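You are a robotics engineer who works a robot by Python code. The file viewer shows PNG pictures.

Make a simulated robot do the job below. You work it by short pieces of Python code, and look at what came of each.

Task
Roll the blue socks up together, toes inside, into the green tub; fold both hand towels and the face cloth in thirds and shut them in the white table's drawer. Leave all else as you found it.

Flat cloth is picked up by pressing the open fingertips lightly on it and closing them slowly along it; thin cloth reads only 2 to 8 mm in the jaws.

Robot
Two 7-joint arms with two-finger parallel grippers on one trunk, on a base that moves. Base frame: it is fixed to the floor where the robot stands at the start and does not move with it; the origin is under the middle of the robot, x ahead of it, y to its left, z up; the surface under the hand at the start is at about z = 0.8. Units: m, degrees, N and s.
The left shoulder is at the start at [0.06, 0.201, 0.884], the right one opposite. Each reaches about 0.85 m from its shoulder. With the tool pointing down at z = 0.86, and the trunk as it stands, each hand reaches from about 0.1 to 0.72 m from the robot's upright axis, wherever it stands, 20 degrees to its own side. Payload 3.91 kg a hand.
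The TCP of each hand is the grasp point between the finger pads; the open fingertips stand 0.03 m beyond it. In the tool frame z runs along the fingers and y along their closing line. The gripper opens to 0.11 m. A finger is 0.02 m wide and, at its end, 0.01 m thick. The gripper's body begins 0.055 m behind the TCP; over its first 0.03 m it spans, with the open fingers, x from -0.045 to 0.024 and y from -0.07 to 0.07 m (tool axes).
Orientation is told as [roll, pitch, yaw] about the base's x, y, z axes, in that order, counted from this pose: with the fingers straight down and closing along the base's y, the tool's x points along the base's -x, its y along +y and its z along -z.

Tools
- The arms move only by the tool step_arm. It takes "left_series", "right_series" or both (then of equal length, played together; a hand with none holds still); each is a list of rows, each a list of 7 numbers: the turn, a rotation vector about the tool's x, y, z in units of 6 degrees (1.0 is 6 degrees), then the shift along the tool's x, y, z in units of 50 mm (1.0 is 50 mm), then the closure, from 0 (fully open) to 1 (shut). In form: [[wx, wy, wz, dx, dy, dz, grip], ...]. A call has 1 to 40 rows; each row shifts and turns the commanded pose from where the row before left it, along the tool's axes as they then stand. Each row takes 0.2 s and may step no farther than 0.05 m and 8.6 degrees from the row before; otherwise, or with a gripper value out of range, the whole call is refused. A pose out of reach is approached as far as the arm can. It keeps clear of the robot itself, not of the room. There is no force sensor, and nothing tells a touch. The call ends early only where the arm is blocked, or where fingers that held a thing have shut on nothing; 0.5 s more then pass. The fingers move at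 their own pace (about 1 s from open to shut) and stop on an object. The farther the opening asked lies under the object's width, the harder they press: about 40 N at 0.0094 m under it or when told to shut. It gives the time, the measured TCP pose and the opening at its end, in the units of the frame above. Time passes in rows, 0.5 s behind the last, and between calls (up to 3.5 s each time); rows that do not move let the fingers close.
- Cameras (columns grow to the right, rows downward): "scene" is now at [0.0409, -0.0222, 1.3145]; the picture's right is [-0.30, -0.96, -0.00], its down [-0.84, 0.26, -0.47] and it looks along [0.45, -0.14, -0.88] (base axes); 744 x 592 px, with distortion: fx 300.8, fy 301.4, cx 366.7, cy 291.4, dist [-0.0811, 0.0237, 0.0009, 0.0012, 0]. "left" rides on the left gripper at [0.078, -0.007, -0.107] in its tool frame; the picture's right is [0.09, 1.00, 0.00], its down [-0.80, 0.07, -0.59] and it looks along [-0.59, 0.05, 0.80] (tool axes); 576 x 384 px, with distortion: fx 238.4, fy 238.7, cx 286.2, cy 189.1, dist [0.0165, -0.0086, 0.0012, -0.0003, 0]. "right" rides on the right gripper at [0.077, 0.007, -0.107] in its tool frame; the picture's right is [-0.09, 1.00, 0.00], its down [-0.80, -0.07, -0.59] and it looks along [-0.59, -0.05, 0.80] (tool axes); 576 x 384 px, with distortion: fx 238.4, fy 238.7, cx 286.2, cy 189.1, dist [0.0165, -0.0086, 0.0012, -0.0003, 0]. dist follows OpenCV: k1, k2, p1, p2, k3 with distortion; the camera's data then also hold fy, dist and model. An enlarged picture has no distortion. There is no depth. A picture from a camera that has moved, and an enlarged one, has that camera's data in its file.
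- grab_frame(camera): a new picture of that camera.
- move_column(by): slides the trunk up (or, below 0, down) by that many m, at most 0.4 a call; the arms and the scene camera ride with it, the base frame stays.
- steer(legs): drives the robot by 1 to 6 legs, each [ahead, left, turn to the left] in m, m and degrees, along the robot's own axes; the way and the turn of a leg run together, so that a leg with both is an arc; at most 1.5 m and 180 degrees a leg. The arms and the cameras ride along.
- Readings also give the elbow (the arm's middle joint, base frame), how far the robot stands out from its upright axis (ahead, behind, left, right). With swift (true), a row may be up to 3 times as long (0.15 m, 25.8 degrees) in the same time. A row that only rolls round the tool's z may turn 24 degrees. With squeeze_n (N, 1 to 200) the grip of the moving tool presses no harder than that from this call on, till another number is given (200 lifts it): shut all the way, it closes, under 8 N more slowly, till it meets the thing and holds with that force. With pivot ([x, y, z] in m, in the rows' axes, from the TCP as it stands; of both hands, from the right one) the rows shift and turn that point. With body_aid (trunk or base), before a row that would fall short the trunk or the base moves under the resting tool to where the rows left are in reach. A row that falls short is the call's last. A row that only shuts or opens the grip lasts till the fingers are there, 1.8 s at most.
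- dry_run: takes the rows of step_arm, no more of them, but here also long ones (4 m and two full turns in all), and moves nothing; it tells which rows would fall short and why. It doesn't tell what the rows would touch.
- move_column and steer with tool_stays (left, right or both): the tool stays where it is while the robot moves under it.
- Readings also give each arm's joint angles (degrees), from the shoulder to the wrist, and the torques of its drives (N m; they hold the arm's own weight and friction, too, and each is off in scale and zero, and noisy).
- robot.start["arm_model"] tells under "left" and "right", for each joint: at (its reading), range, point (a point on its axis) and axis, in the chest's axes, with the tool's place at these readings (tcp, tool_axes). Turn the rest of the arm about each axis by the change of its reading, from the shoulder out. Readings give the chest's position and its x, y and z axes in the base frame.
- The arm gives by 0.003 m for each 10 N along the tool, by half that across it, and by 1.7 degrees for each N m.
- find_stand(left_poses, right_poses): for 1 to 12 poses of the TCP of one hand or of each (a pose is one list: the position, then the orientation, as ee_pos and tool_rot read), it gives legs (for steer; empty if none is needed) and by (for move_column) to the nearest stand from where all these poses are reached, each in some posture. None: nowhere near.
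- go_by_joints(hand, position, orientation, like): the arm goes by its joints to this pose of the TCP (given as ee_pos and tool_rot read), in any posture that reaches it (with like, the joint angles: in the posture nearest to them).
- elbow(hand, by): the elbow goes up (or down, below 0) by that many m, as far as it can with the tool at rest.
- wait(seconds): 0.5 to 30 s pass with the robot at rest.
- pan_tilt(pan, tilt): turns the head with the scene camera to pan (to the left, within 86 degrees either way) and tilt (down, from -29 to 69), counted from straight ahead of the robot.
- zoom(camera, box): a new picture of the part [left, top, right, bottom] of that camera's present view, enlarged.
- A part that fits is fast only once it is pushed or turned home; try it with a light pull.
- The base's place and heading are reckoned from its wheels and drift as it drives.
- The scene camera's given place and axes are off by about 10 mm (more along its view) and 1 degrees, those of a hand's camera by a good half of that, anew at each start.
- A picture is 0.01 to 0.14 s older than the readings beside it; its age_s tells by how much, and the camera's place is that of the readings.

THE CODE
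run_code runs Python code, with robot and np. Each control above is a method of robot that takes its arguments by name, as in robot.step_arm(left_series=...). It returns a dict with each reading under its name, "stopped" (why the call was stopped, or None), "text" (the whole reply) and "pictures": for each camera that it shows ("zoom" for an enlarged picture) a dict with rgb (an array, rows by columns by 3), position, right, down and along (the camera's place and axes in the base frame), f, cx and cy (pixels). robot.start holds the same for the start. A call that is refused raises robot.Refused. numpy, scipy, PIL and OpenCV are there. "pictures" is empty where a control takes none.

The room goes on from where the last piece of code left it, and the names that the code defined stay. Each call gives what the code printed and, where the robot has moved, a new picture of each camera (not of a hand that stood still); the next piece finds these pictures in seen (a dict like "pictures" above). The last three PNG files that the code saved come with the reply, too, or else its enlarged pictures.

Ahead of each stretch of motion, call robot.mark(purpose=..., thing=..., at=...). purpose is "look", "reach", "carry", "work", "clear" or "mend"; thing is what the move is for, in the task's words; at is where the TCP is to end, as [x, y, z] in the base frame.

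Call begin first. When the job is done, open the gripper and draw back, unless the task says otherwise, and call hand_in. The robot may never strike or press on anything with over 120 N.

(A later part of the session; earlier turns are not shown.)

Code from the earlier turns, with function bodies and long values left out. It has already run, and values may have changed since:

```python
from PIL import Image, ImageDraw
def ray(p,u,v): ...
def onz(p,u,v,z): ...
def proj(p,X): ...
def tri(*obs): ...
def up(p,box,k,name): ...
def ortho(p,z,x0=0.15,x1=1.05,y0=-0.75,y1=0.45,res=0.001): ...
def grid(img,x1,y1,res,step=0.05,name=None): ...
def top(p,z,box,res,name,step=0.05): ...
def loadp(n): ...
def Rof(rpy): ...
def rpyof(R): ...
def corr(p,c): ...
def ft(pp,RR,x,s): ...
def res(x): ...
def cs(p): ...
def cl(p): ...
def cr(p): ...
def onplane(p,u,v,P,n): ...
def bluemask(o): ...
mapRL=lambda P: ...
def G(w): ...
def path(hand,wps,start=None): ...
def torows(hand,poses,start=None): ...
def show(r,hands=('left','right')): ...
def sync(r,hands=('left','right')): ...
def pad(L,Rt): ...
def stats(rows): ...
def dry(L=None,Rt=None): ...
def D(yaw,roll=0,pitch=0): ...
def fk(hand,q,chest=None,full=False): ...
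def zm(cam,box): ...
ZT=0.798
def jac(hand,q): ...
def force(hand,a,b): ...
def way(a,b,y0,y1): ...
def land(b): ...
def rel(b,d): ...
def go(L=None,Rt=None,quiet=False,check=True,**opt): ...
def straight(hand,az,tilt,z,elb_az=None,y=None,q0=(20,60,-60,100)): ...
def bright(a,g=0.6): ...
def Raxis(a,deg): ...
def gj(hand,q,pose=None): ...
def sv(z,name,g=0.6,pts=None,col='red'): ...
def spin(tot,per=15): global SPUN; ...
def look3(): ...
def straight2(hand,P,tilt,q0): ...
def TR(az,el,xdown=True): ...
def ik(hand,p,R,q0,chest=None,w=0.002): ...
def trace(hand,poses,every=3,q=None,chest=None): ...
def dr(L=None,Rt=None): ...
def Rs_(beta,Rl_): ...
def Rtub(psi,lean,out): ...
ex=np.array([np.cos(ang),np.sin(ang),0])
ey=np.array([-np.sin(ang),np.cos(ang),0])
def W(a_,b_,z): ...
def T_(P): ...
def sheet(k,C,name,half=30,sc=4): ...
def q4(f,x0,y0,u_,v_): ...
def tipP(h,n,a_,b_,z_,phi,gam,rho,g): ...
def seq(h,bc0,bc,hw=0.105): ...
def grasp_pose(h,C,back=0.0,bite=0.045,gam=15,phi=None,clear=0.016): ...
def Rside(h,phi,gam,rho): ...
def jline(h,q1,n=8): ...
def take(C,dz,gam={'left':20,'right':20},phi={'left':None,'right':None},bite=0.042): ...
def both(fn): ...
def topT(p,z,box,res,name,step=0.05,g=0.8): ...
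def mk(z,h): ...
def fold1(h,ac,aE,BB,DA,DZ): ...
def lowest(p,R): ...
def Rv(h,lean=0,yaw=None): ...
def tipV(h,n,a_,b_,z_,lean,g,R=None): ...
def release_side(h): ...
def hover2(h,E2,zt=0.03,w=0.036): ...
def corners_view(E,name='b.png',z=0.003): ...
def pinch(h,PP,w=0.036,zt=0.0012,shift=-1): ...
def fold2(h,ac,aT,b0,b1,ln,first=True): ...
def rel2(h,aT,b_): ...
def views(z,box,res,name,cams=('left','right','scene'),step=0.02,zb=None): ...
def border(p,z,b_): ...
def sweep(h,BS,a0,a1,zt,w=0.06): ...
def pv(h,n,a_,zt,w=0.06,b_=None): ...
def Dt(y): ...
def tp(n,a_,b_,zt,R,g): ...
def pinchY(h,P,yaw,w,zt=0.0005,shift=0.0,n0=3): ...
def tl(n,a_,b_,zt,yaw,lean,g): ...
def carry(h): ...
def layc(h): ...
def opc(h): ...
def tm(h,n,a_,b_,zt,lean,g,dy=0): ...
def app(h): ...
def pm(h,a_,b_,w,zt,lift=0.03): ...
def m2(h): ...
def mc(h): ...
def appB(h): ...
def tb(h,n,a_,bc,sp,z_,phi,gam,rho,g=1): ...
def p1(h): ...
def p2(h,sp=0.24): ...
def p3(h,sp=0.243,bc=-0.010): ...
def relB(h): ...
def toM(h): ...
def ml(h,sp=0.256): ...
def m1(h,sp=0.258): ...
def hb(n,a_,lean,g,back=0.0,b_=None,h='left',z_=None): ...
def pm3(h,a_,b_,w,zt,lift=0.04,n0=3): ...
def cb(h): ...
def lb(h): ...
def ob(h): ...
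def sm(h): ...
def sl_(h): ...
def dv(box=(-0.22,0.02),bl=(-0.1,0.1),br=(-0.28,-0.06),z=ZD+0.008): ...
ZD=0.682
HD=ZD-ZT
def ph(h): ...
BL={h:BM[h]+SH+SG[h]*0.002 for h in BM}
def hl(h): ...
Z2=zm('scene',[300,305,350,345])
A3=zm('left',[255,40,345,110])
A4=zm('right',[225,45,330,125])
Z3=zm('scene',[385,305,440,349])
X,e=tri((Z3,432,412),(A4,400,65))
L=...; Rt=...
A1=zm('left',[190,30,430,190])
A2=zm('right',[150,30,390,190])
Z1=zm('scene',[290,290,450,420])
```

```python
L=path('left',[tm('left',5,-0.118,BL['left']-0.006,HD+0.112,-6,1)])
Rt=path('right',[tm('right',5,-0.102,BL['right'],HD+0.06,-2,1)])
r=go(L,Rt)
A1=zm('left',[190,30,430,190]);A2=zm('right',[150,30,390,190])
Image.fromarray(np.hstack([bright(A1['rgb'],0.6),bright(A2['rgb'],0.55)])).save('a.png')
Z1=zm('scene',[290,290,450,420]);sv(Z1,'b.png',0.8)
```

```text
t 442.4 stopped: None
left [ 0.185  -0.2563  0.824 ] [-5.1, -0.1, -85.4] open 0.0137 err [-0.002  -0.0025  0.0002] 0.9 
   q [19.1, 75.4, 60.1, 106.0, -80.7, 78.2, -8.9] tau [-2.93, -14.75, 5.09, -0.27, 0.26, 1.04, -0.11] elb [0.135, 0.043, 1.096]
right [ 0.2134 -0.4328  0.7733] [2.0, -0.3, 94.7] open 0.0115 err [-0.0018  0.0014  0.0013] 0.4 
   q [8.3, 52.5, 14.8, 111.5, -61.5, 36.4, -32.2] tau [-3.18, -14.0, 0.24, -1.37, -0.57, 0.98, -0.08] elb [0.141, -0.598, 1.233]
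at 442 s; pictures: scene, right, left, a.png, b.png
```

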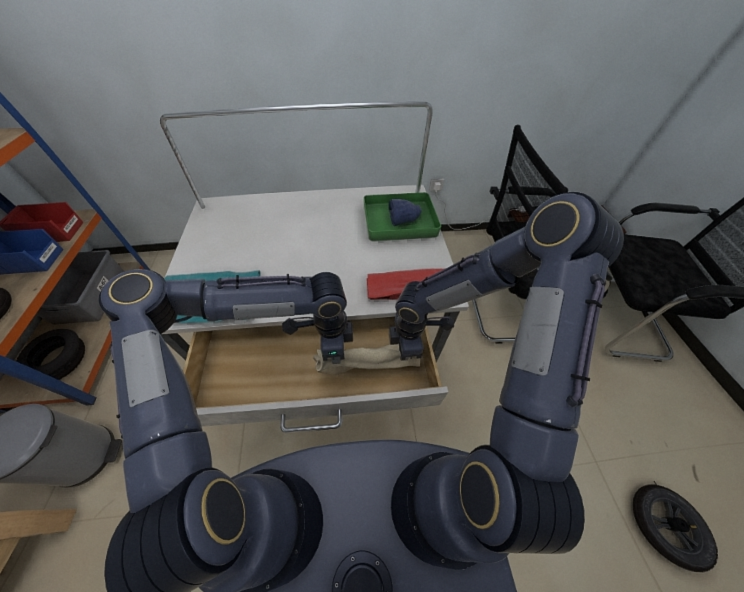

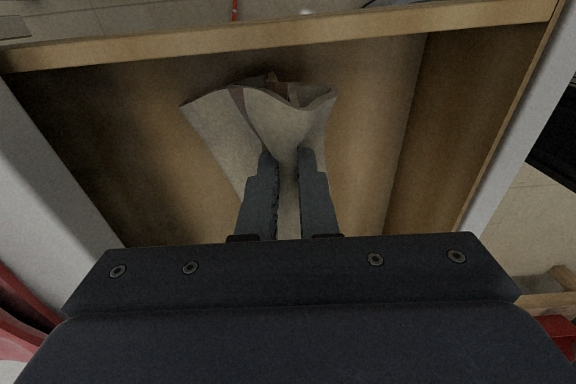

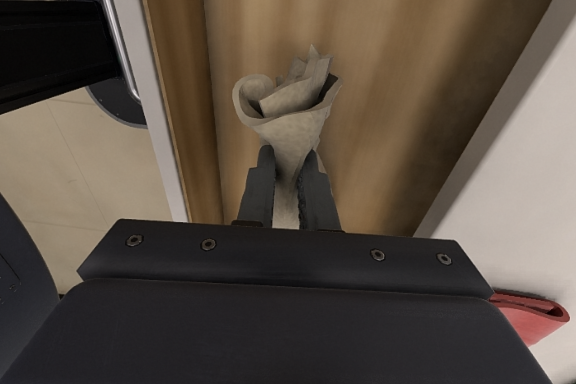

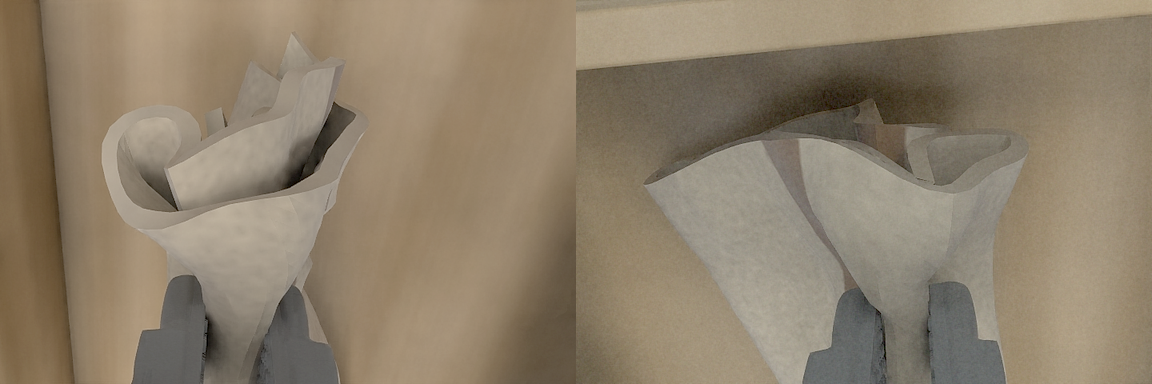

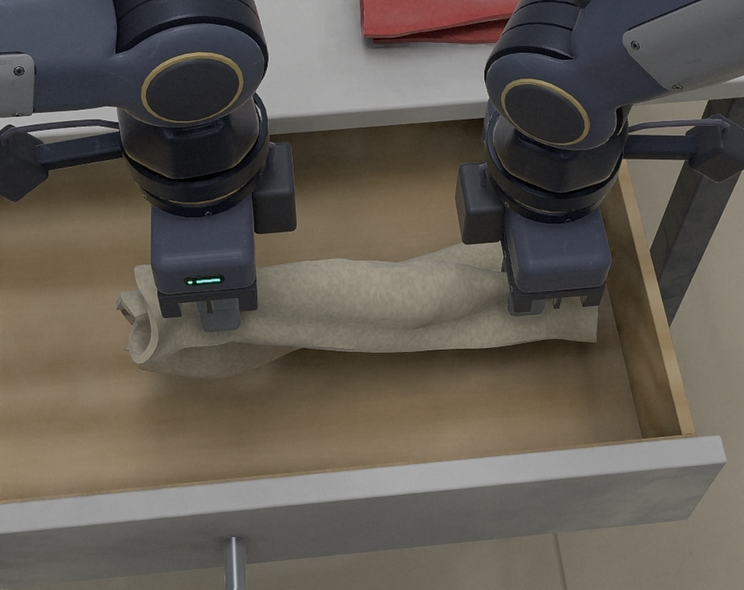

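```python
bR=BL['right']
L=path('left',[tm('left',3,-0.105,bR+0.168,HD+0.138,-6,1),tm('left',4,-0.055,bR+0.169,HD+0.138,-6,1)])
Rt=path('right',[tm('right',3,-0.095,bR,HD+0.068,-2,1),tm('right',4,-0.086,bR,HD+0.075,-2,1)])
r=go(L,Rt)
A1=zm('left',[220,20,400,140]);A2=zm('right',[150,30,390,190])
Image.fromarray(np.hstack([bright(A1['rgb'],0.6),bright(A2['rgb'],0.55)])).save('a.png')
Z1=zm('scene',[290,290,450,420]);sv(Z1,'b.png',0.8)
```

```text
t 444.2 stopped: None
left [ 0.2489 -0.2632  0.8502] [-5.2, 0.0, -85.5] open 0.0137 err [-0.002  -0.0014  0.0004] 0.8 
   q [14.9, 75.6, 61.8, 91.5, -76.8, 82.9, -19.1] tau [-3.54, -15.68, 5.67, -0.94, -0.11, 0.34, -0.08] elb [0.144, 0.022, 1.103]
right [ 0.2295 -0.4323  0.7875] [1.6, -0.4, 94.5] open 0.0115 err [-0.0016  0.0006  0.0005] 0.6 
   q [9.1, 51.4, 16.8, 109.1, -58.5, 39.3, -35.7] tau [-3.83, -14.65, 2.04, -0.62, -0.22, 0.56, -0.12] elb [0.136, -0.603, 1.237]
at 445 s; pictures: scene, right, left, a.png, b.png
```

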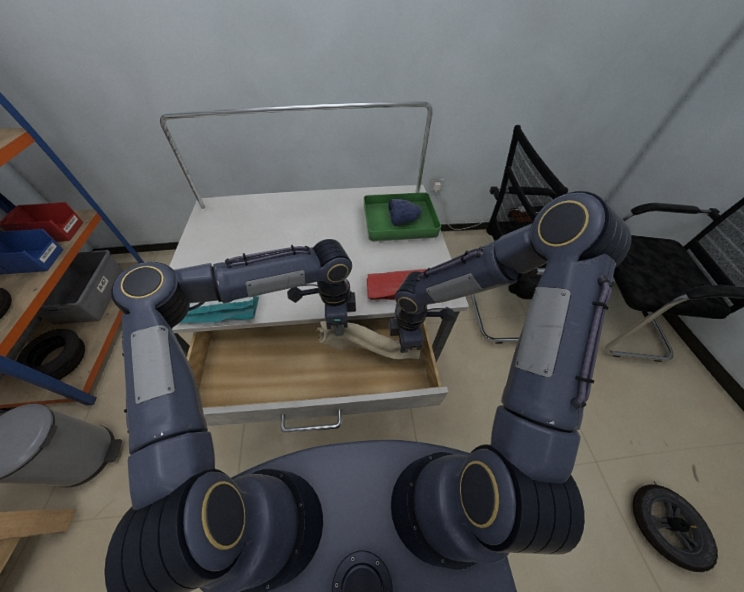

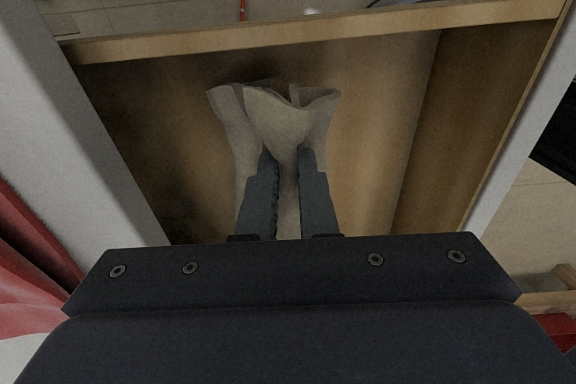

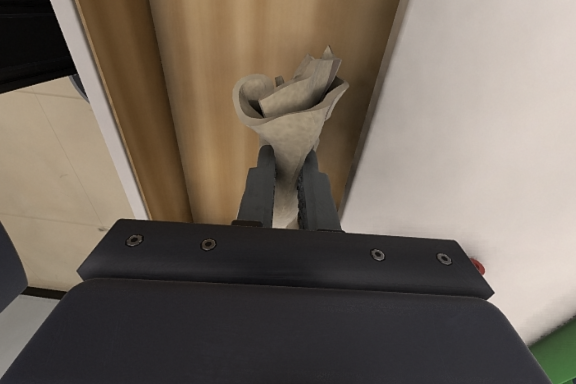

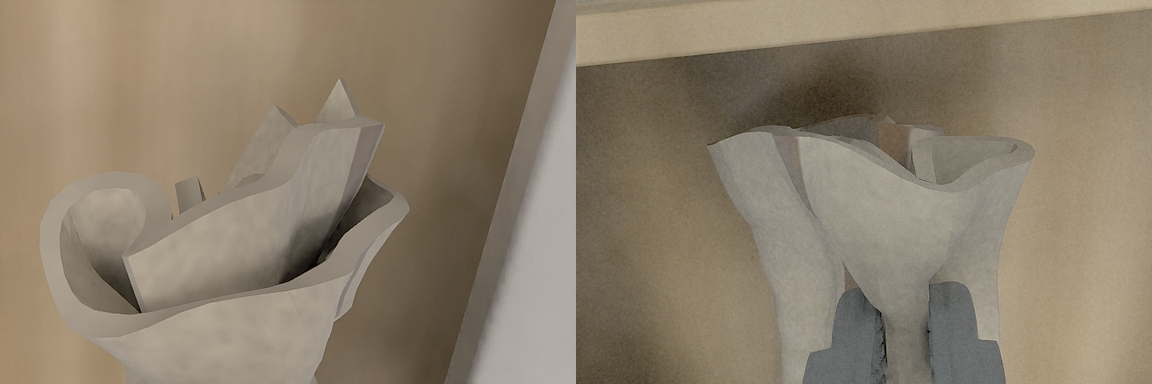

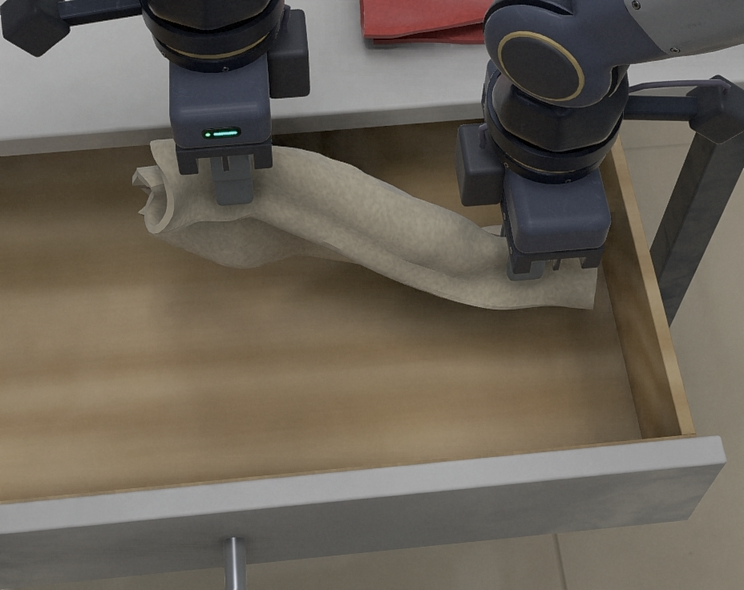

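```python
L=path('left',[tm('left',2,-0.075,bR+0.176,HD+0.121,-6,1),tm('left',2,-0.108,bR+0.179,HD+0.104,-5,1),tm('left',2,-0.14,bR+0.181,HD+0.085,-4,1)])
Rt=path('right',[tm('right',2,-0.095,bR,HD+0.075,-2,1),tm('right',2,-0.112,bR,HD+0.068,-2,1),tm('right',2,-0.128,bR,HD+0.058,-2,1)])
r=go(L,Rt)
A1=zm('left',[200,20,440,180]);A2=zm('right',[150,30,390,190])
Image.fromarray(np.hstack([bright(A1['rgb'],0.6),bright(A2['rgb'],0.55)])).save('a.png')
Z1=zm('scene',[290,300,450,430]);sv(Z1,'b.png',0.8)
```

```text
t 447.7 stopped: None
left [ 0.1631 -0.2578  0.7973] [-3.7, 0.0, -85.3] open 0.0137 err [-0.001  -0.0012  0.0004] 0.4 
   q [19.2, 77.0, 56.5, 110.5, -85.9, 74.6, -3.3] tau [-4.13, -12.09, 5.46, -0.04, 0.29, 0.03, -0.18] elb [0.137, 0.041, 1.087]
right [ 0.187  -0.4361  0.7704] [2.2, -0.1, 94.4] open 0.0115 err [-0.0023  0.0001  0.0004] 0.2 
   q [7.3, 51.5, 13.1, 116.7, -65.5, 33.4, -26.5] tau [-4.43, -14.0, 3.07, -0.78, 0.12, 0.19, -0.16] elb [0.137, -0.595, 1.239]
at 448 s; pictures: scene, right, left, a.png, b.png
```

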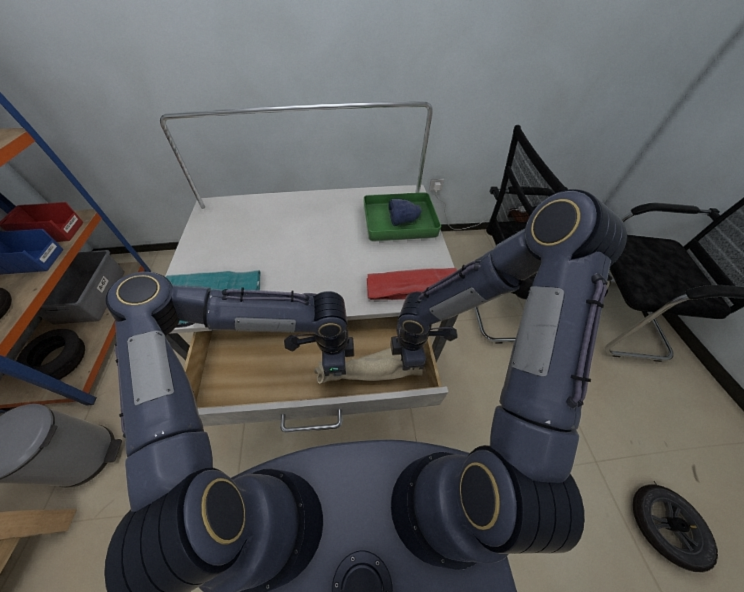

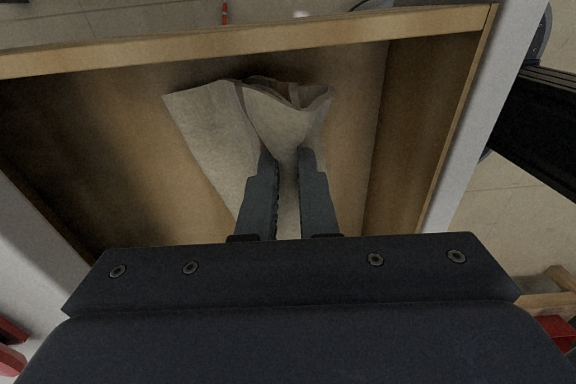

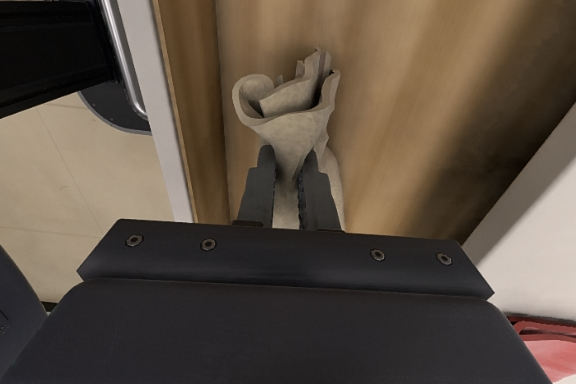

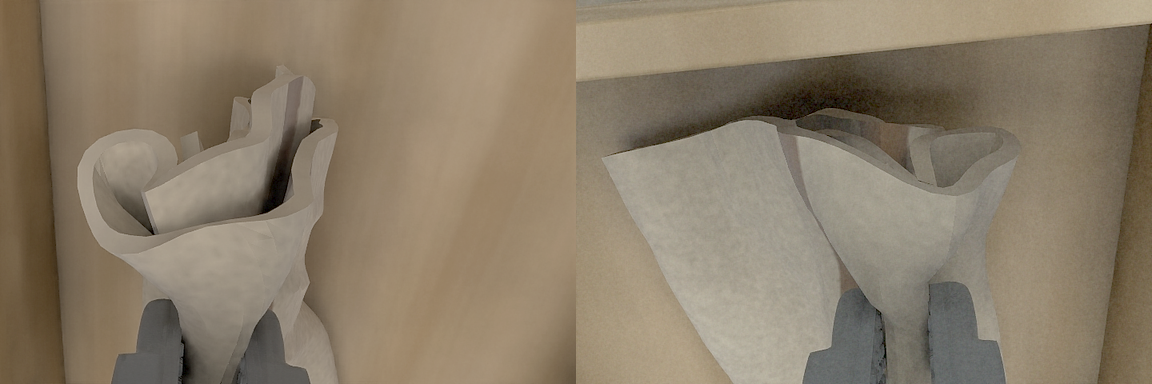

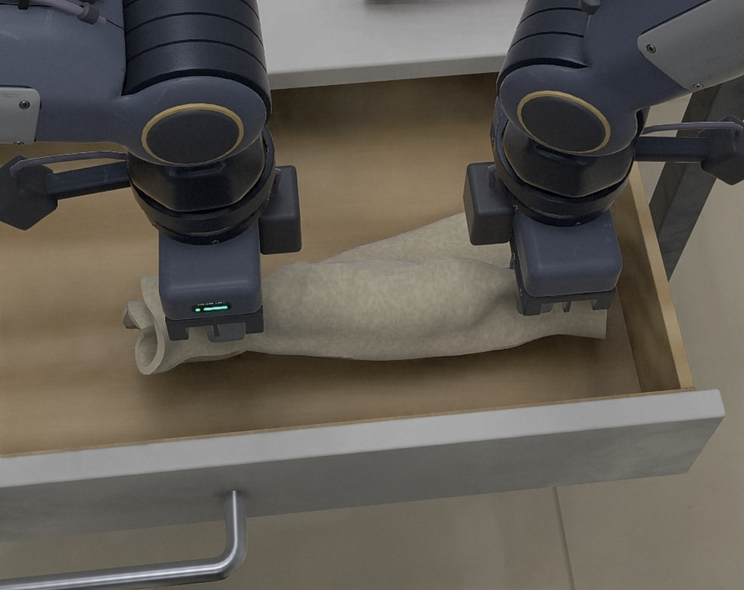

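```python
bL=bR+0.183
L=path('left',[tm('left',5,-0.105,bL,HD+0.128,0,1),(3,None,None,1)])
Rt=path('right',[tm('right',5,-0.105,bR,HD+0.116,0,1),(3,None,None,1)])
r=go(L,Rt,quiet=True)
def sw(h):
    b=bL if h=='left' else bR;d=0 if h=='left' else -0.012
    return [tm(h,1,-0.04,b,HD+0.124+d,0,1),tm(h,1,-0.098,b,HD+0.088+d,0,1),tm(h,1,-0.124,b,HD+0.06+d/2,0,1)]
L,Rt=both(sw)
r=go(L,Rt,check=False,swift=True)
A1=zm('left',[200,20,440,180]);A2=zm('right',[150,30,390,190])
Image.fromarray(np.hstack([bright(A1['rgb'],0.6),bright(A2['rgb'],0.55)])).save('a.png')
Z1=zm('scene',[290,300,450,430]);sv(Z1,'b.png',0.8)
```

```text
t 452.7 stopped: None
left [ 0.1767 -0.2551  0.7722] [0.1, 0.0, -85.3] open 0.0137 err [-0.0011 -0.0016  0.0002] 0.2 
   q [19.6, 79.4, 53.2, 109.7, -93.1, 72.0, -1.8] tau [-3.93, -13.1, 5.75, 0.24, -0.04, 0.05, -0.18] elb [0.14, 0.039, 1.075]
right [ 0.1896 -0.4357  0.7659] [0.2, -0.1, 94.3] open 0.0115 err [-0.0026  0.0003 -0.0001] 0.3 
   q [5.1, 51.9, 10.1, 117.2, -68.8, 30.1, -22.7] tau [-5.21, -14.17, 2.42, -0.4, -0.09, 0.06, -0.08] elb [0.139, -0.585, 1.2421]
at 453 s; pictures: scene, right, left, a.png, b.png
```

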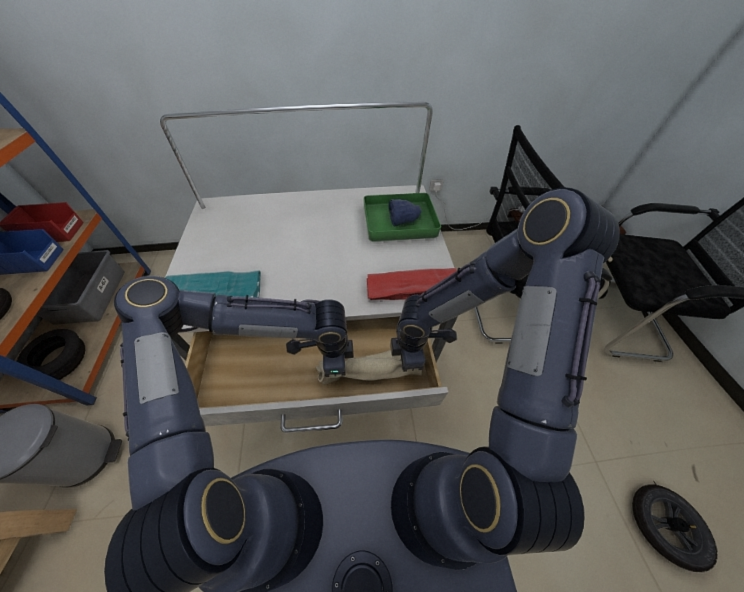

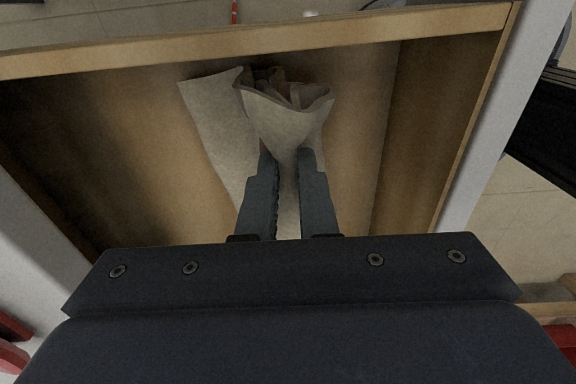

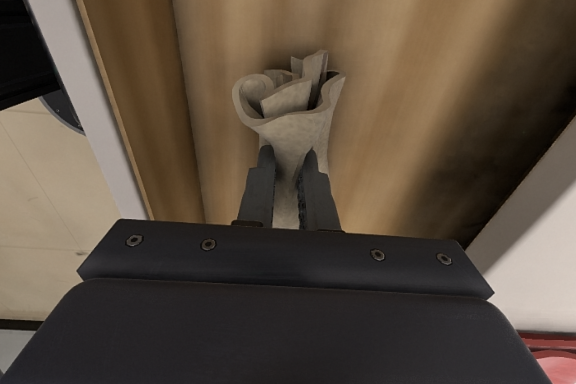

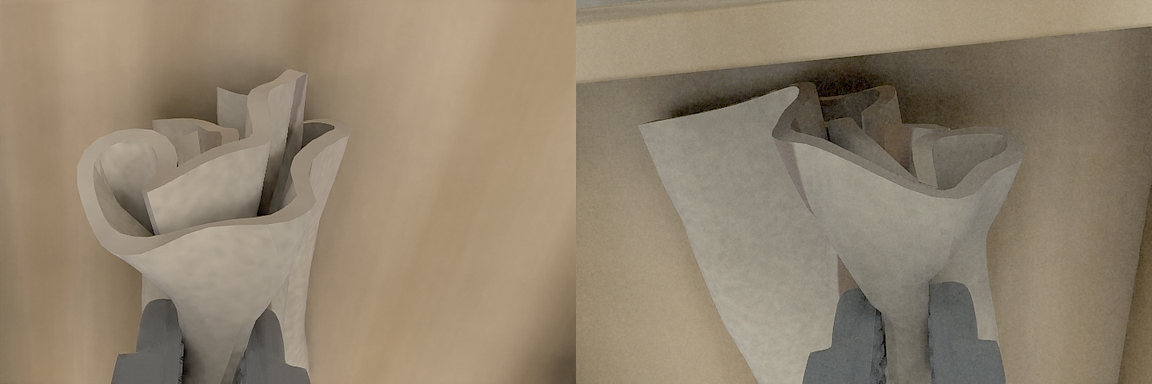

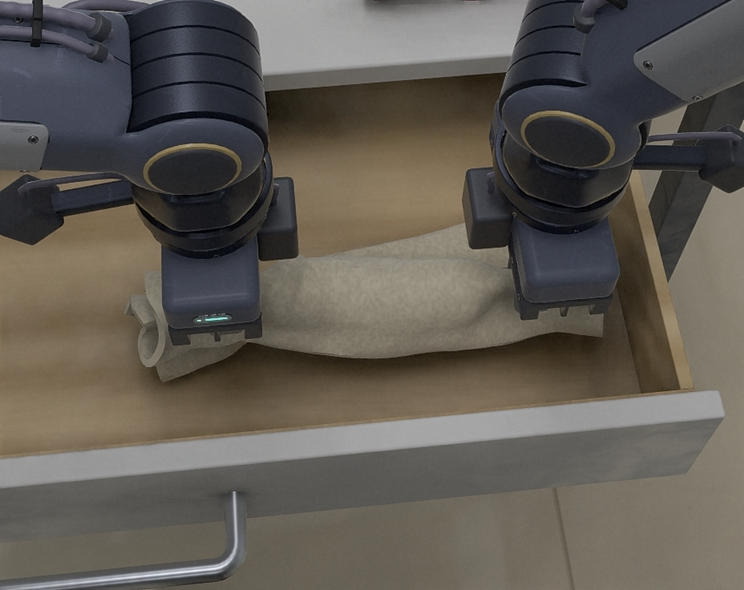

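```python
bL2=0.243;bR2=bL2-0.182
def tz(h,n,a_,b_,z_,lean,g=1): return tm(h,n,a_,b_,z_-ZT,lean,g)
def up(h):
    b0=bL if h=='left' else bR;b1=bL2 if h=='left' else bR2;d=0 if h=='left' else -0.022
    return [tz(h,4,-0.115,b0+(b1-b0)*0.08,0.83+d/2,3),tz(h,5,-0.06,b0+(b1-b0)*0.5,0.945+d/2,10),tz(h,7,0.055,b1,0.948+d,15)]
def catch(h):
    b1=bL2 if h=='left' else bR2;d=0 if h=='left' else -0.025
    return [tz(h,2,0.04,b1,0.924+d,15),tz(h,2,0.012,b1,0.902+d,16),tz(h,3,-0.02,b1,0.872+d*0.7,18)]
L,Rt=both(lambda h:up(h)+catch(h));dr(L,Rt);trace('left',L,every=5);trace('right',Rt,every=5)
robot.mark(purpose='mend',thing='beige hand towel',at=[float(v) for v in L[-1][0]])
r=go(L,Rt)
A1=zm('left',[200,20,440,180]);A2=zm('right',[150,30,390,190])
Image.fromarray(np.hstack([bright(A1['rgb'],0.7),bright(A2['rgb'],0.6)])).save('a.png')
Z1=zm('scene',[130,240,330,400]);sv(Z1,'b.png',0.8)
```

```text
L (23, np.float64(0.0431), np.float64(1.4)) R (23, np.float64(0.0434), np.float64(1.4)) every row is in reach
5 [ 0.187 -0.212  0.886] [ 25.  64.  66. 115. -81.  78.  -9.] 0.0 [0.1  0.08 1.15]
10 [ 0.237 -0.067  0.975] [ 49.  51.  82. 108. -75.  82. -37.] 0.0 [-0.01  0.16  1.19]
15 [0.32  0.063 0.977] [ 54.  56.  80.  85. -79.  81. -63.] 0.0 [-0.02  0.18  1.16]
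20 [0.281 0.066 0.931] [ 63.  57.  80.  98. -84.  74. -58.] 0.0 [-0.06  0.2   1.14]
5 [ 0.202 -0.394  0.875] [  1.  38.  21. 117. -55.  42. -28.] 0.0 [ 0.09 -0.59  1.3 ]
10 [ 0.252 -0.249  0.963] [-17.  46.  27.  94. -50.  60. -23.] 0.0 [ 0.1  -0.51  1.3 ]
15 [ 0.334 -0.118  0.957] [-29.  69.  25.  55. -52.  70. -30.] 0.0 [ 0.14 -0.39  1.22]
20 [ 0.295 -0.116  0.906] [-30.  68.  22.  68. -55.  60. -19.] 0.0 [ 0.13 -0.39  1.23]
t 458.9 stopped: None
left [0.2468 0.0618 0.9021] [17.8, -0.1, -85.4] open 0.0137 err [-0.0012 -0.0012  0.0016] 0.2 
   q [69.1, 55.7, 78.9, 107.5, -87.2, 67.3, -53.1] tau [-2.87, -13.6, 6.29, -1.84, -0.31, -0.45, -0.18] elb [-0.087, 0.207, 1.143]
right [ 0.2607 -0.1183  0.884 ] [-17.8, 0.0, 94.5] open 0.0112 err [-0.0015  0.0002  0.001 ] 0.2 
   q [-32.5, 66.1, 19.5, 77.3, -58.8, 54.7, -9.8] tau [-4.99, -18.0, 3.11, -3.93, -0.38, 0.03, -0.1] elb [0.119, -0.383, 1.239]
at 459 s; pictures: scene, right, left, a.png, b.png
```

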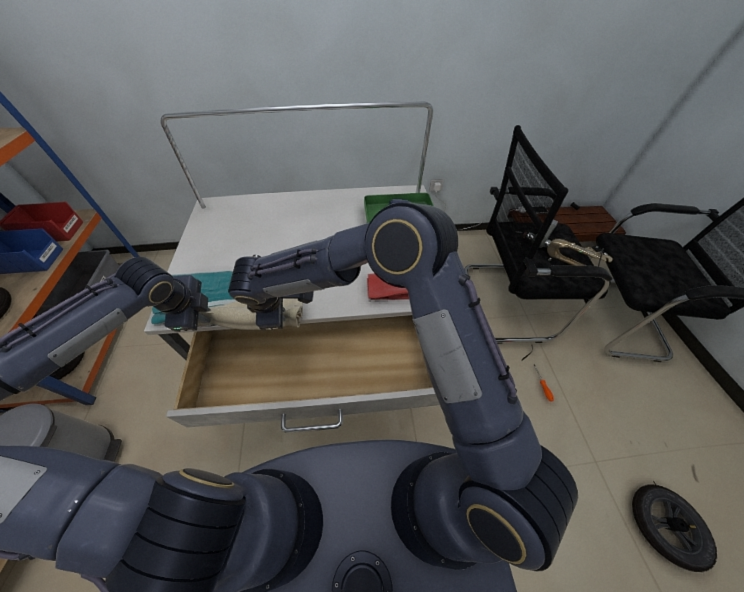

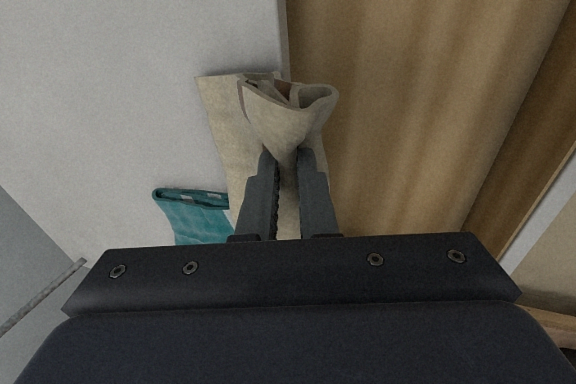

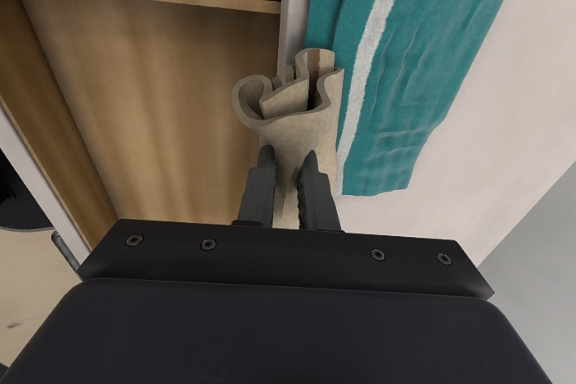

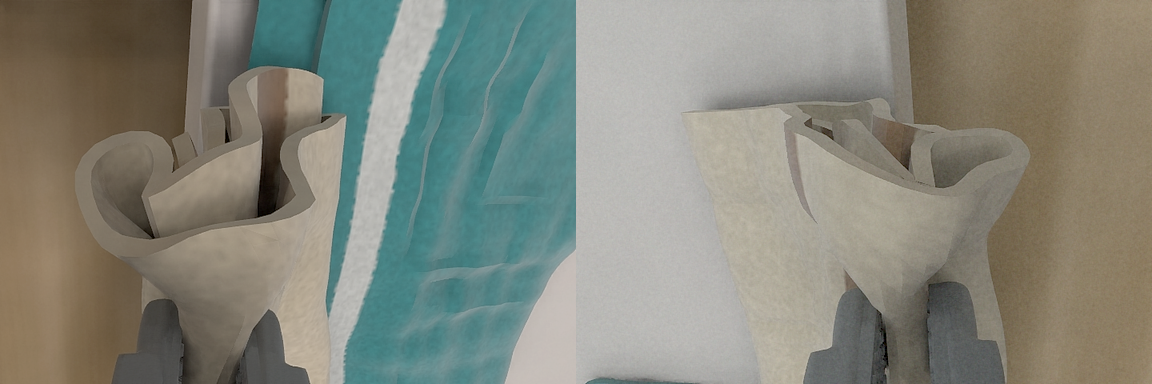

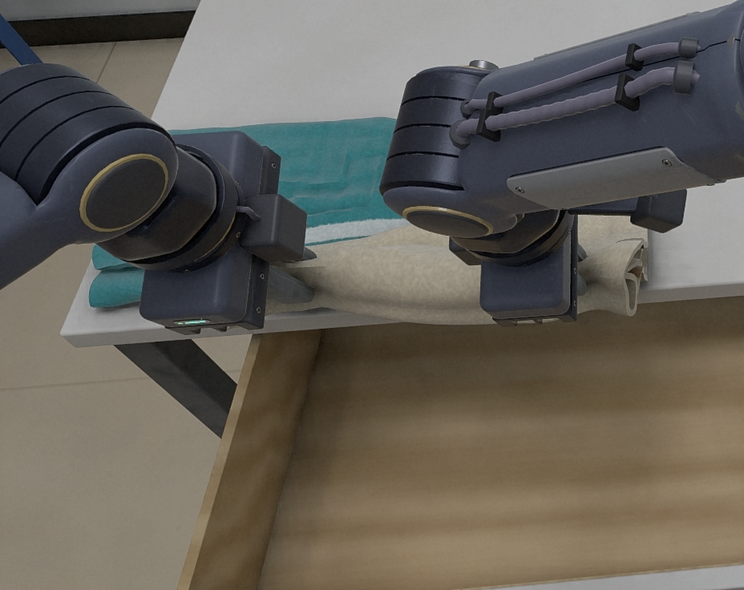

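```python
L=path('left',[tz('left',5,-0.055,bL2,0.885,40),tz('left',5,-0.088,bL2,0.815,58)])
Rt=path('right',[tz('right',5,-0.045,bR2,0.875,24),tz('right',5,-0.068,bR2,0.805,28)])
ok=dr(L,Rt);trace('left',L,every=2);trace('right',Rt,every=5)
print([round(float(lowest(p,R)),3) for p,R,g in L])
```

```text
L (10, np.float64(0.0244), np.float64(4.4)) R (10, np.float64(0.0227), np.float64(1.2)) every row is in reach
2 [0.229 0.061 0.906] [ 77.  55.  82. 117. -96.  60. -47.] 0.0 [-0.12  0.22  1.14]
4 [0.212 0.06  0.908] [  85.   57.   85.  125. -108.   54.  -41.] 0.0 [-0.16  0.22  1.13]
6 [0.195 0.059 0.904] [  92.   62.   86.  132. -122.   51.  -36.] 0.0 [-0.2   0.23  1.1 ]
8 [0.179 0.058 0.875] [  98.   74.   82.  136. -141.   49.  -34.] 0.0 [-0.24  0.22  1.03]
10 [0.164 0.056 0.831] [ 107.   88.   73.  136. -161.   43.  -37.] 0.0 [-0.28  0.19  0.95]
5 [ 0.234 -0.121  0.902] [-37.  61.  17.  86. -64.  52.   1.] 0.0 [ 0.09 -0.38  1.27]
10 [ 0.21  -0.123  0.831] [-43.  68.   9.  92. -76.  43.  19.] 0.0 [ 0.08 -0.33  1.25]
[0.13, 0.126, 0.12, 0.114, 0.107, 0.097, 0.08, 0.058, 0.031, 0.003]
at 459 s; pictures: scene
```

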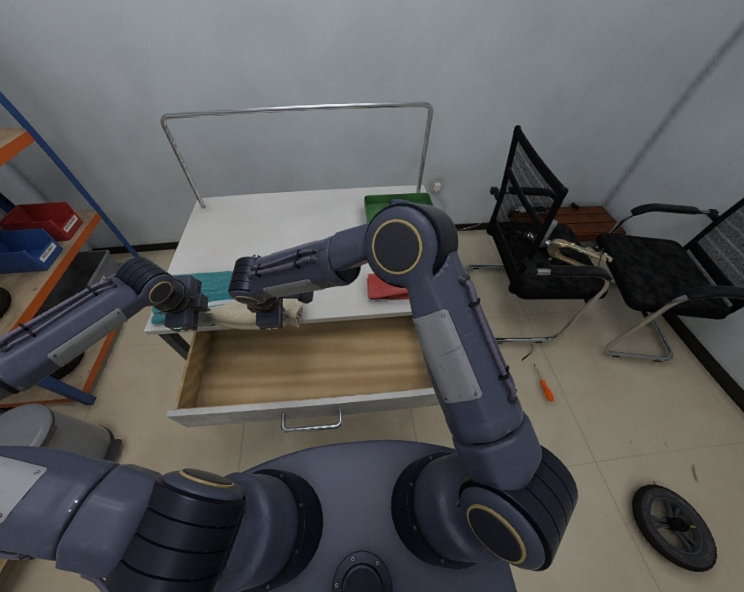

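```python
L=path('left',[tz('left',5,-0.05,bL2,0.905,38),tz('left',6,-0.085,bL2,0.818,54)])
Rt=path('right',[tz('right',5,-0.042,bR2,0.885,24),tz('right',6,-0.068,bR2,0.806,28)])
robot.mark(purpose='mend',thing='beige hand towel',at=[float(v) for v in L[-1][0]])
r=go(L,Rt)
A1=zm('left',[130,10,430,210]);A2=zm('right',[150,10,450,210])
Image.fromarray(np.hstack([bright(A1['rgb'],0.6),bright(A2['rgb'],0.55)])).save('a.png')
Z1=zm('scene',[130,250,330,410]);sv(Z1,'b.png',0.8)
```

```text
t 461.7 stopped: None
left [0.1675 0.0546 0.8369] [54.1, 0.2, -85.5] open 0.0132 err [-0.0007 -0.0021  0.0013] 0.2 
   q [102.7, 81.5, 73.8, 136.7, -156.0, 45.7, -32.9] tau [0.42, -9.85, 5.19, 2.67, -0.75, -0.6, -0.18] elb [-0.261, 0.207, 0.989]
right [ 0.208  -0.1224  0.8341] [-27.8, 0.0, 94.5] open 0.0112 err [-0.0016  0.0002  0.0016] 0.2 
   q [-42.5, 67.6, 10.4, 91.8, -76.4, 44.1, 19.1] tau [-4.08, -16.61, 2.02, -3.47, -0.51, 0.24, -0.06] elb [0.086, -0.34, 1.247]
at 462 s; pictures: scene, right, left, a.png, b.png
```

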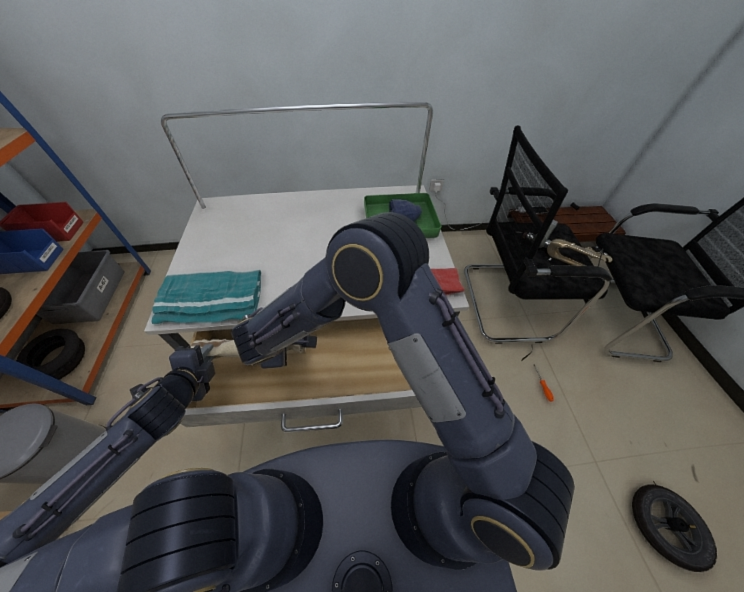

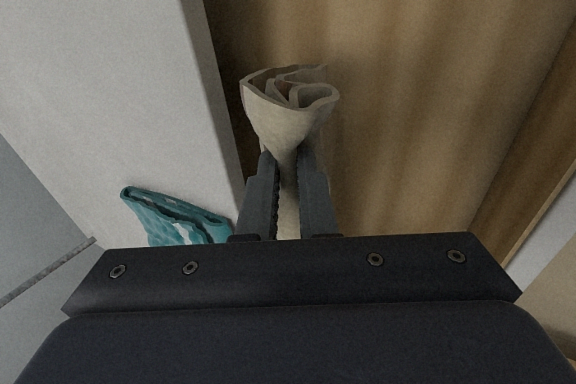

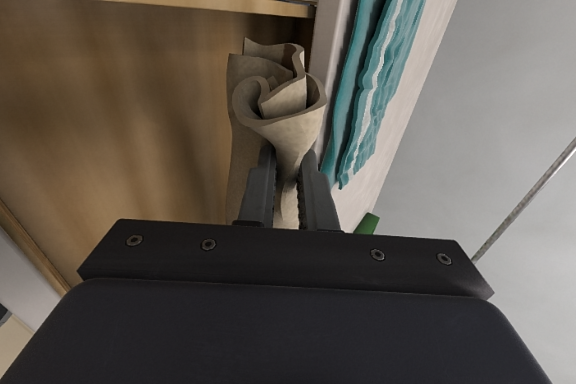

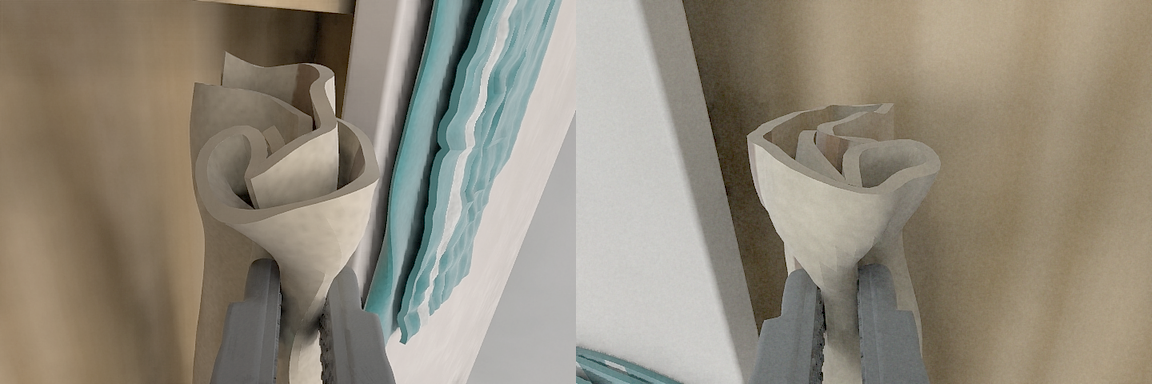

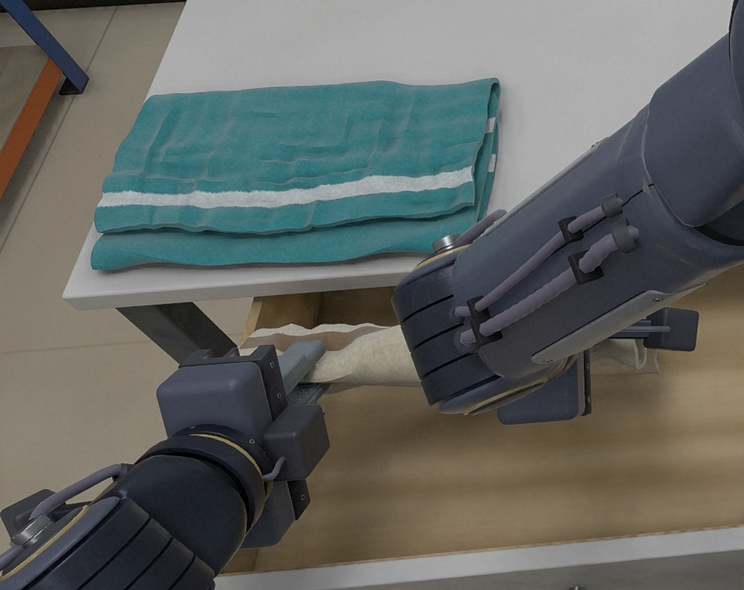

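```python
def clr(p,R):
    """gap between the gripper body's low side and the drawer front's top"""
    m=1
    for y in(-0.066,0.066):
        for zz in np.linspace(-0.055,-0.11,12):
            q=T_(p+R@np.array([0,y,zz]));dx=max(-0.228-q[0],q[0]+0.205,0);dz=max(q[2]-0.77,0);m=min(m,np.hypot(dx,dz))
    return round(m,3)
L=path('left',[tz('left',3,-0.048,bL2,0.79,56),tz('left',2,-0.064,bL2,0.773,55),tz('left',2,-0.084,bL2,0.764,48)])
Rt=path('right',[tz('right',3,-0.038,bR2,0.795,28),tz('right',2,-0.058,bR2,0.774,27),tz('right',2,-0.082,bR2,0.757,24)])
ok=dr(L,Rt);print([clr(p,R) for p,R,g in L])
r=go(L,Rt)
A1=zm('left',[130,10,430,210]);A2=zm('right',[150,10,450,210])
Image.fromarray(np.hstack([bright(A1['rgb'],0.6),bright(A2['rgb'],0.55)])).save('a.png')
Z1=zm('scene',[160,290,330,420]);sv(Z1,'b.png',0.7)
```

```text
L (7, np.float64(0.0226), np.float64(3.5)) R (7, np.float64(0.0176), np.float64(1.5)) every row is in reach
[np.float64(0.046), np.float64(0.045), np.float64(0.038), np.float64(0.028), np.float64(0.017), np.float64(0.014), np.float64(0.011)]
t 465.4 stopped: None
left [0.1704 0.056  0.7856] [48.1, -0.1, -85.6] open 0.0132 err [-0.0008 -0.0009  0.0015] 0.2 
   q [101.7, 90.0, 71.6, 131.3, -152.7, 49.2, -43.0] tau [-0.18, -9.69, 4.72, 3.47, -0.44, -0.64, -0.09] elb [-0.255, 0.195, 0.939]
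right [ 0.1963 -0.1238  0.7852] [-24.3, -0.2, 94.3] open 0.0112 err [-0.0012 -0.0002  0.0008] 0.4 
   q [-41.6, 73.3, 9.5, 90.6, -77.6, 40.7, 21.5] tau [-3.95, -17.94, 1.98, -2.35, -0.33, 0.21, -0.06] elb [0.096, -0.325, 1.218]
at 466 s; pictures: scene, right, left, a.png, b.png
```

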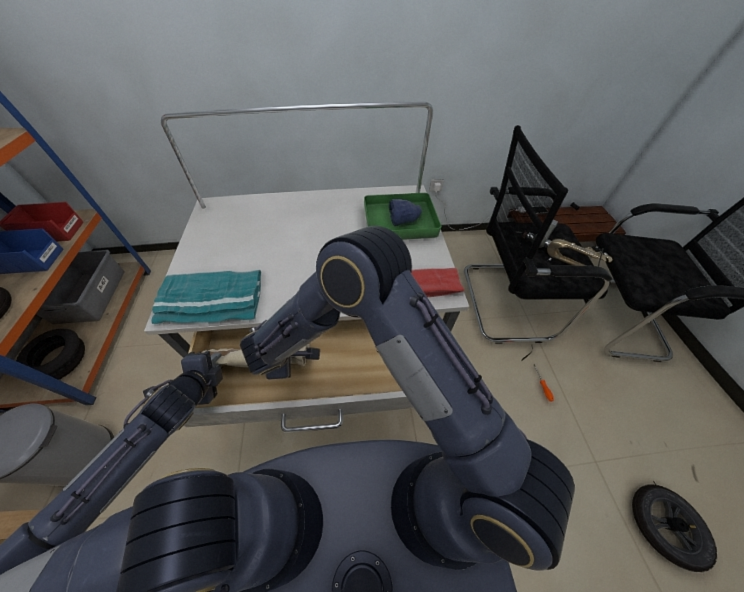

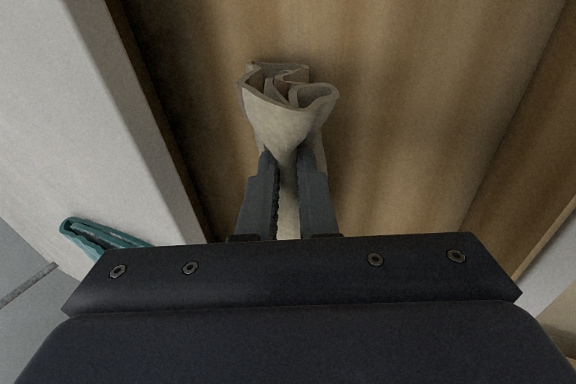

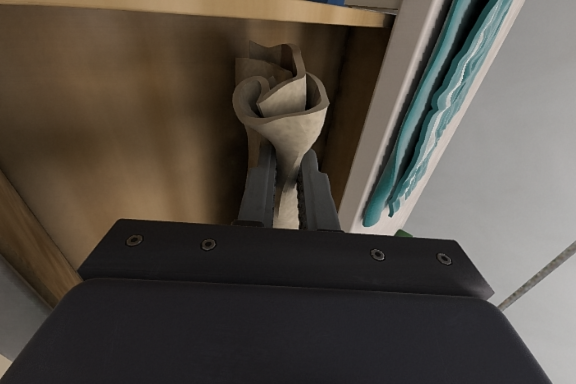

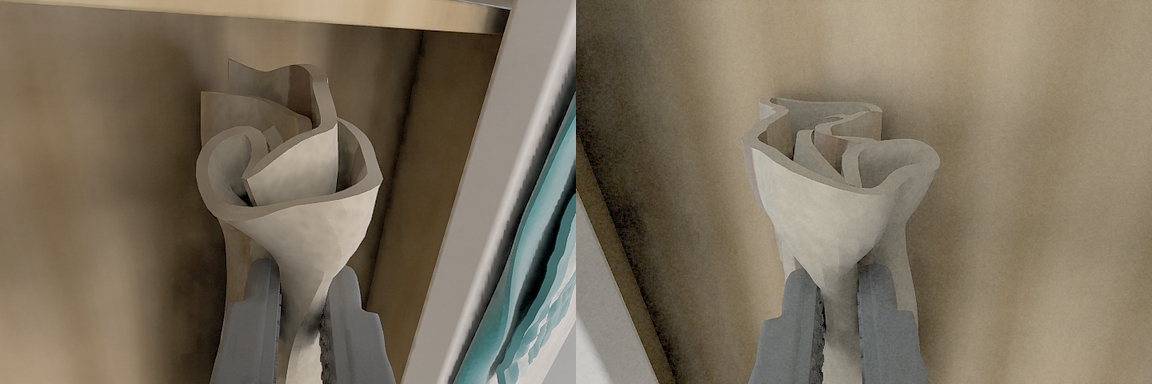

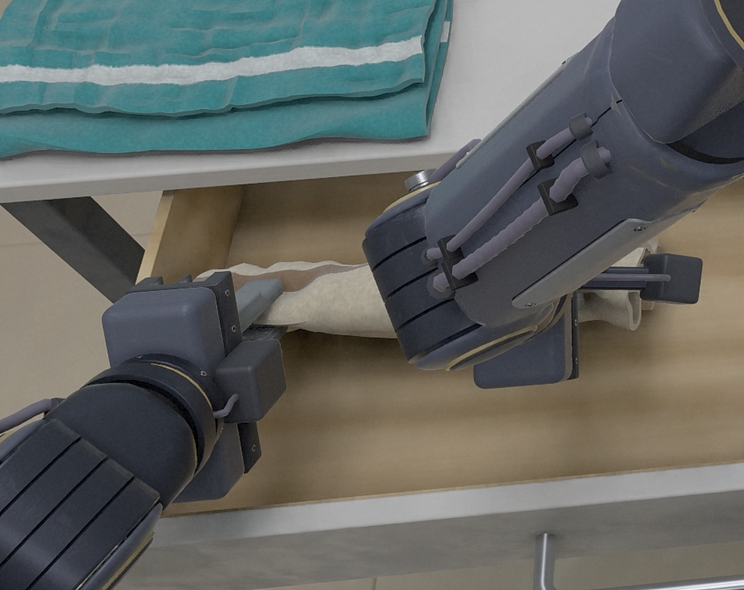

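```python
for zz in(0.684,0.695): print(zz,'crease',T_(onz(A1,203,93,zz)).round(3),'hem',T_(onz(A1,230,60,zz)).round(3))
for bb in(0.305,0.295,0.285):
    print(bb,[(nm,T_(onplane(A1,*u,W(0,bb,0),ey)).round(3)[[0,2]].tolist()) for nm,u in[('crease',(203,93)),('bot',(262,97)),('bot2',(310,118)),('hem',(230,60)),('k',(270,72)),('stripe',(298,66)),('sh',(328,72)),('outer',(345,122)),('top',(380,180))]])
print(T_(A1['position']))
```

```text
0.684 crease [-0.062  0.289  0.684] hem [-0.048  0.301  0.684]
0.695 crease [-0.071  0.292  0.695] hem [-0.057  0.302  0.695]
0.305 [('crease', [-0.126, 0.765]), ('bot', [-0.116, 0.773]), ('bot2', [-0.123, 0.793]), ('hem', [-0.077, 0.717]), ('k', [-0.083, 0.743]), ('stripe', [-0.06, 0.733]), ('sh', [-0.06, 0.746]), ('outer', [-0.119, 0.798]), ('top', [-0.143, 0.823])]
0.295 [('crease', [-0.085, 0.713]), ('bot', [-0.069, 0.726]), ('bot2', [-0.08, 0.757]), ('hem', [-0.007, 0.636]), ('k', [-0.017, 0.677]), ('stripe', [0.02, 0.661]), ('sh', [0.019, 0.683]), ('outer', [-0.074, 0.766]), ('top', [-0.113, 0.804])]
0.285 [('crease', [-0.044, 0.661]), ('bot', [-0.023, 0.678]), ('bot2', [-0.038, 0.721]), ('hem', [0.063, 0.556]), ('k', [0.049, 0.611]), ('stripe', [0.099, 0.59]), ('sh', [0.099, 0.619]), ('outer', [-0.029, 0.733]), ('top', [-0.083, 0.786])]
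[-0.1943  0.3218  0.8535]
at 466 s; pictures: none, as the robot has not moved
```

```python
L=path('left',[tz('left',2,-0.11,bL2,0.760,44),tz('left',2,-0.135,bL2,0.749,38)])
Rt=path('right',[tz('right',2,-0.102,bR2,0.748,21),tz('right',2,-0.122,bR2,0.738,17)])
ok=dr(L,Rt);print([clr(p,R) for p,R,g in L],[clr(p,R) for p,R,g in Rt])
r=go(L,Rt)
A1=zm('left',[130,10,430,210]);A2=zm('right',[150,10,450,210])
Image.fromarray(np.hstack([bright(A1['rgb'],0.6),bright(A2['rgb'],0.55)])).save('a.png')
Z1=zm('scene',[160,290,330,420]);sv(Z1,'b.png',0.7)
```

```text
L (4, np.float64(0.0125), np.float64(3.0)) R (4, np.float64(0.0102), np.float64(2.0)) every row is in reach
[np.float64(0.004), np.float64(0.005), np.float64(0.006), np.float64(0.013)] [np.float64(0.041), np.float64(0.035), np.float64(0.032), np.float64(0.03)]
t 467.0 stopped: None
left [0.1234 0.0525 0.774 ] [37.9, 0.0, -85.5] open 0.0132 err [-0.0007 -0.0007  0.0014] 0.1 
   q [103.6, 82.9, 69.5, 135.3, -144.0, 53.0, -42.8] tau [0.07, -10.05, 4.34, 3.02, -0.41, -0.4, -0.17] elb [-0.266, 0.204, 0.981]
right [ 0.1598 -0.1264  0.7686] [-17.2, -0.3, 94.2] open 0.0112 err [-0.0012  0.      0.0019] 0.5 
   q [-40.0, 74.5, 12.8, 92.1, -72.8, 40.5, 18.7] tau [-4.01, -17.45, 2.68, -2.44, -0.09, 0.22, -0.12] elb [0.104, -0.327, 1.21]
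at 467 s; pictures: scene, right, left, a.png, b.png
```

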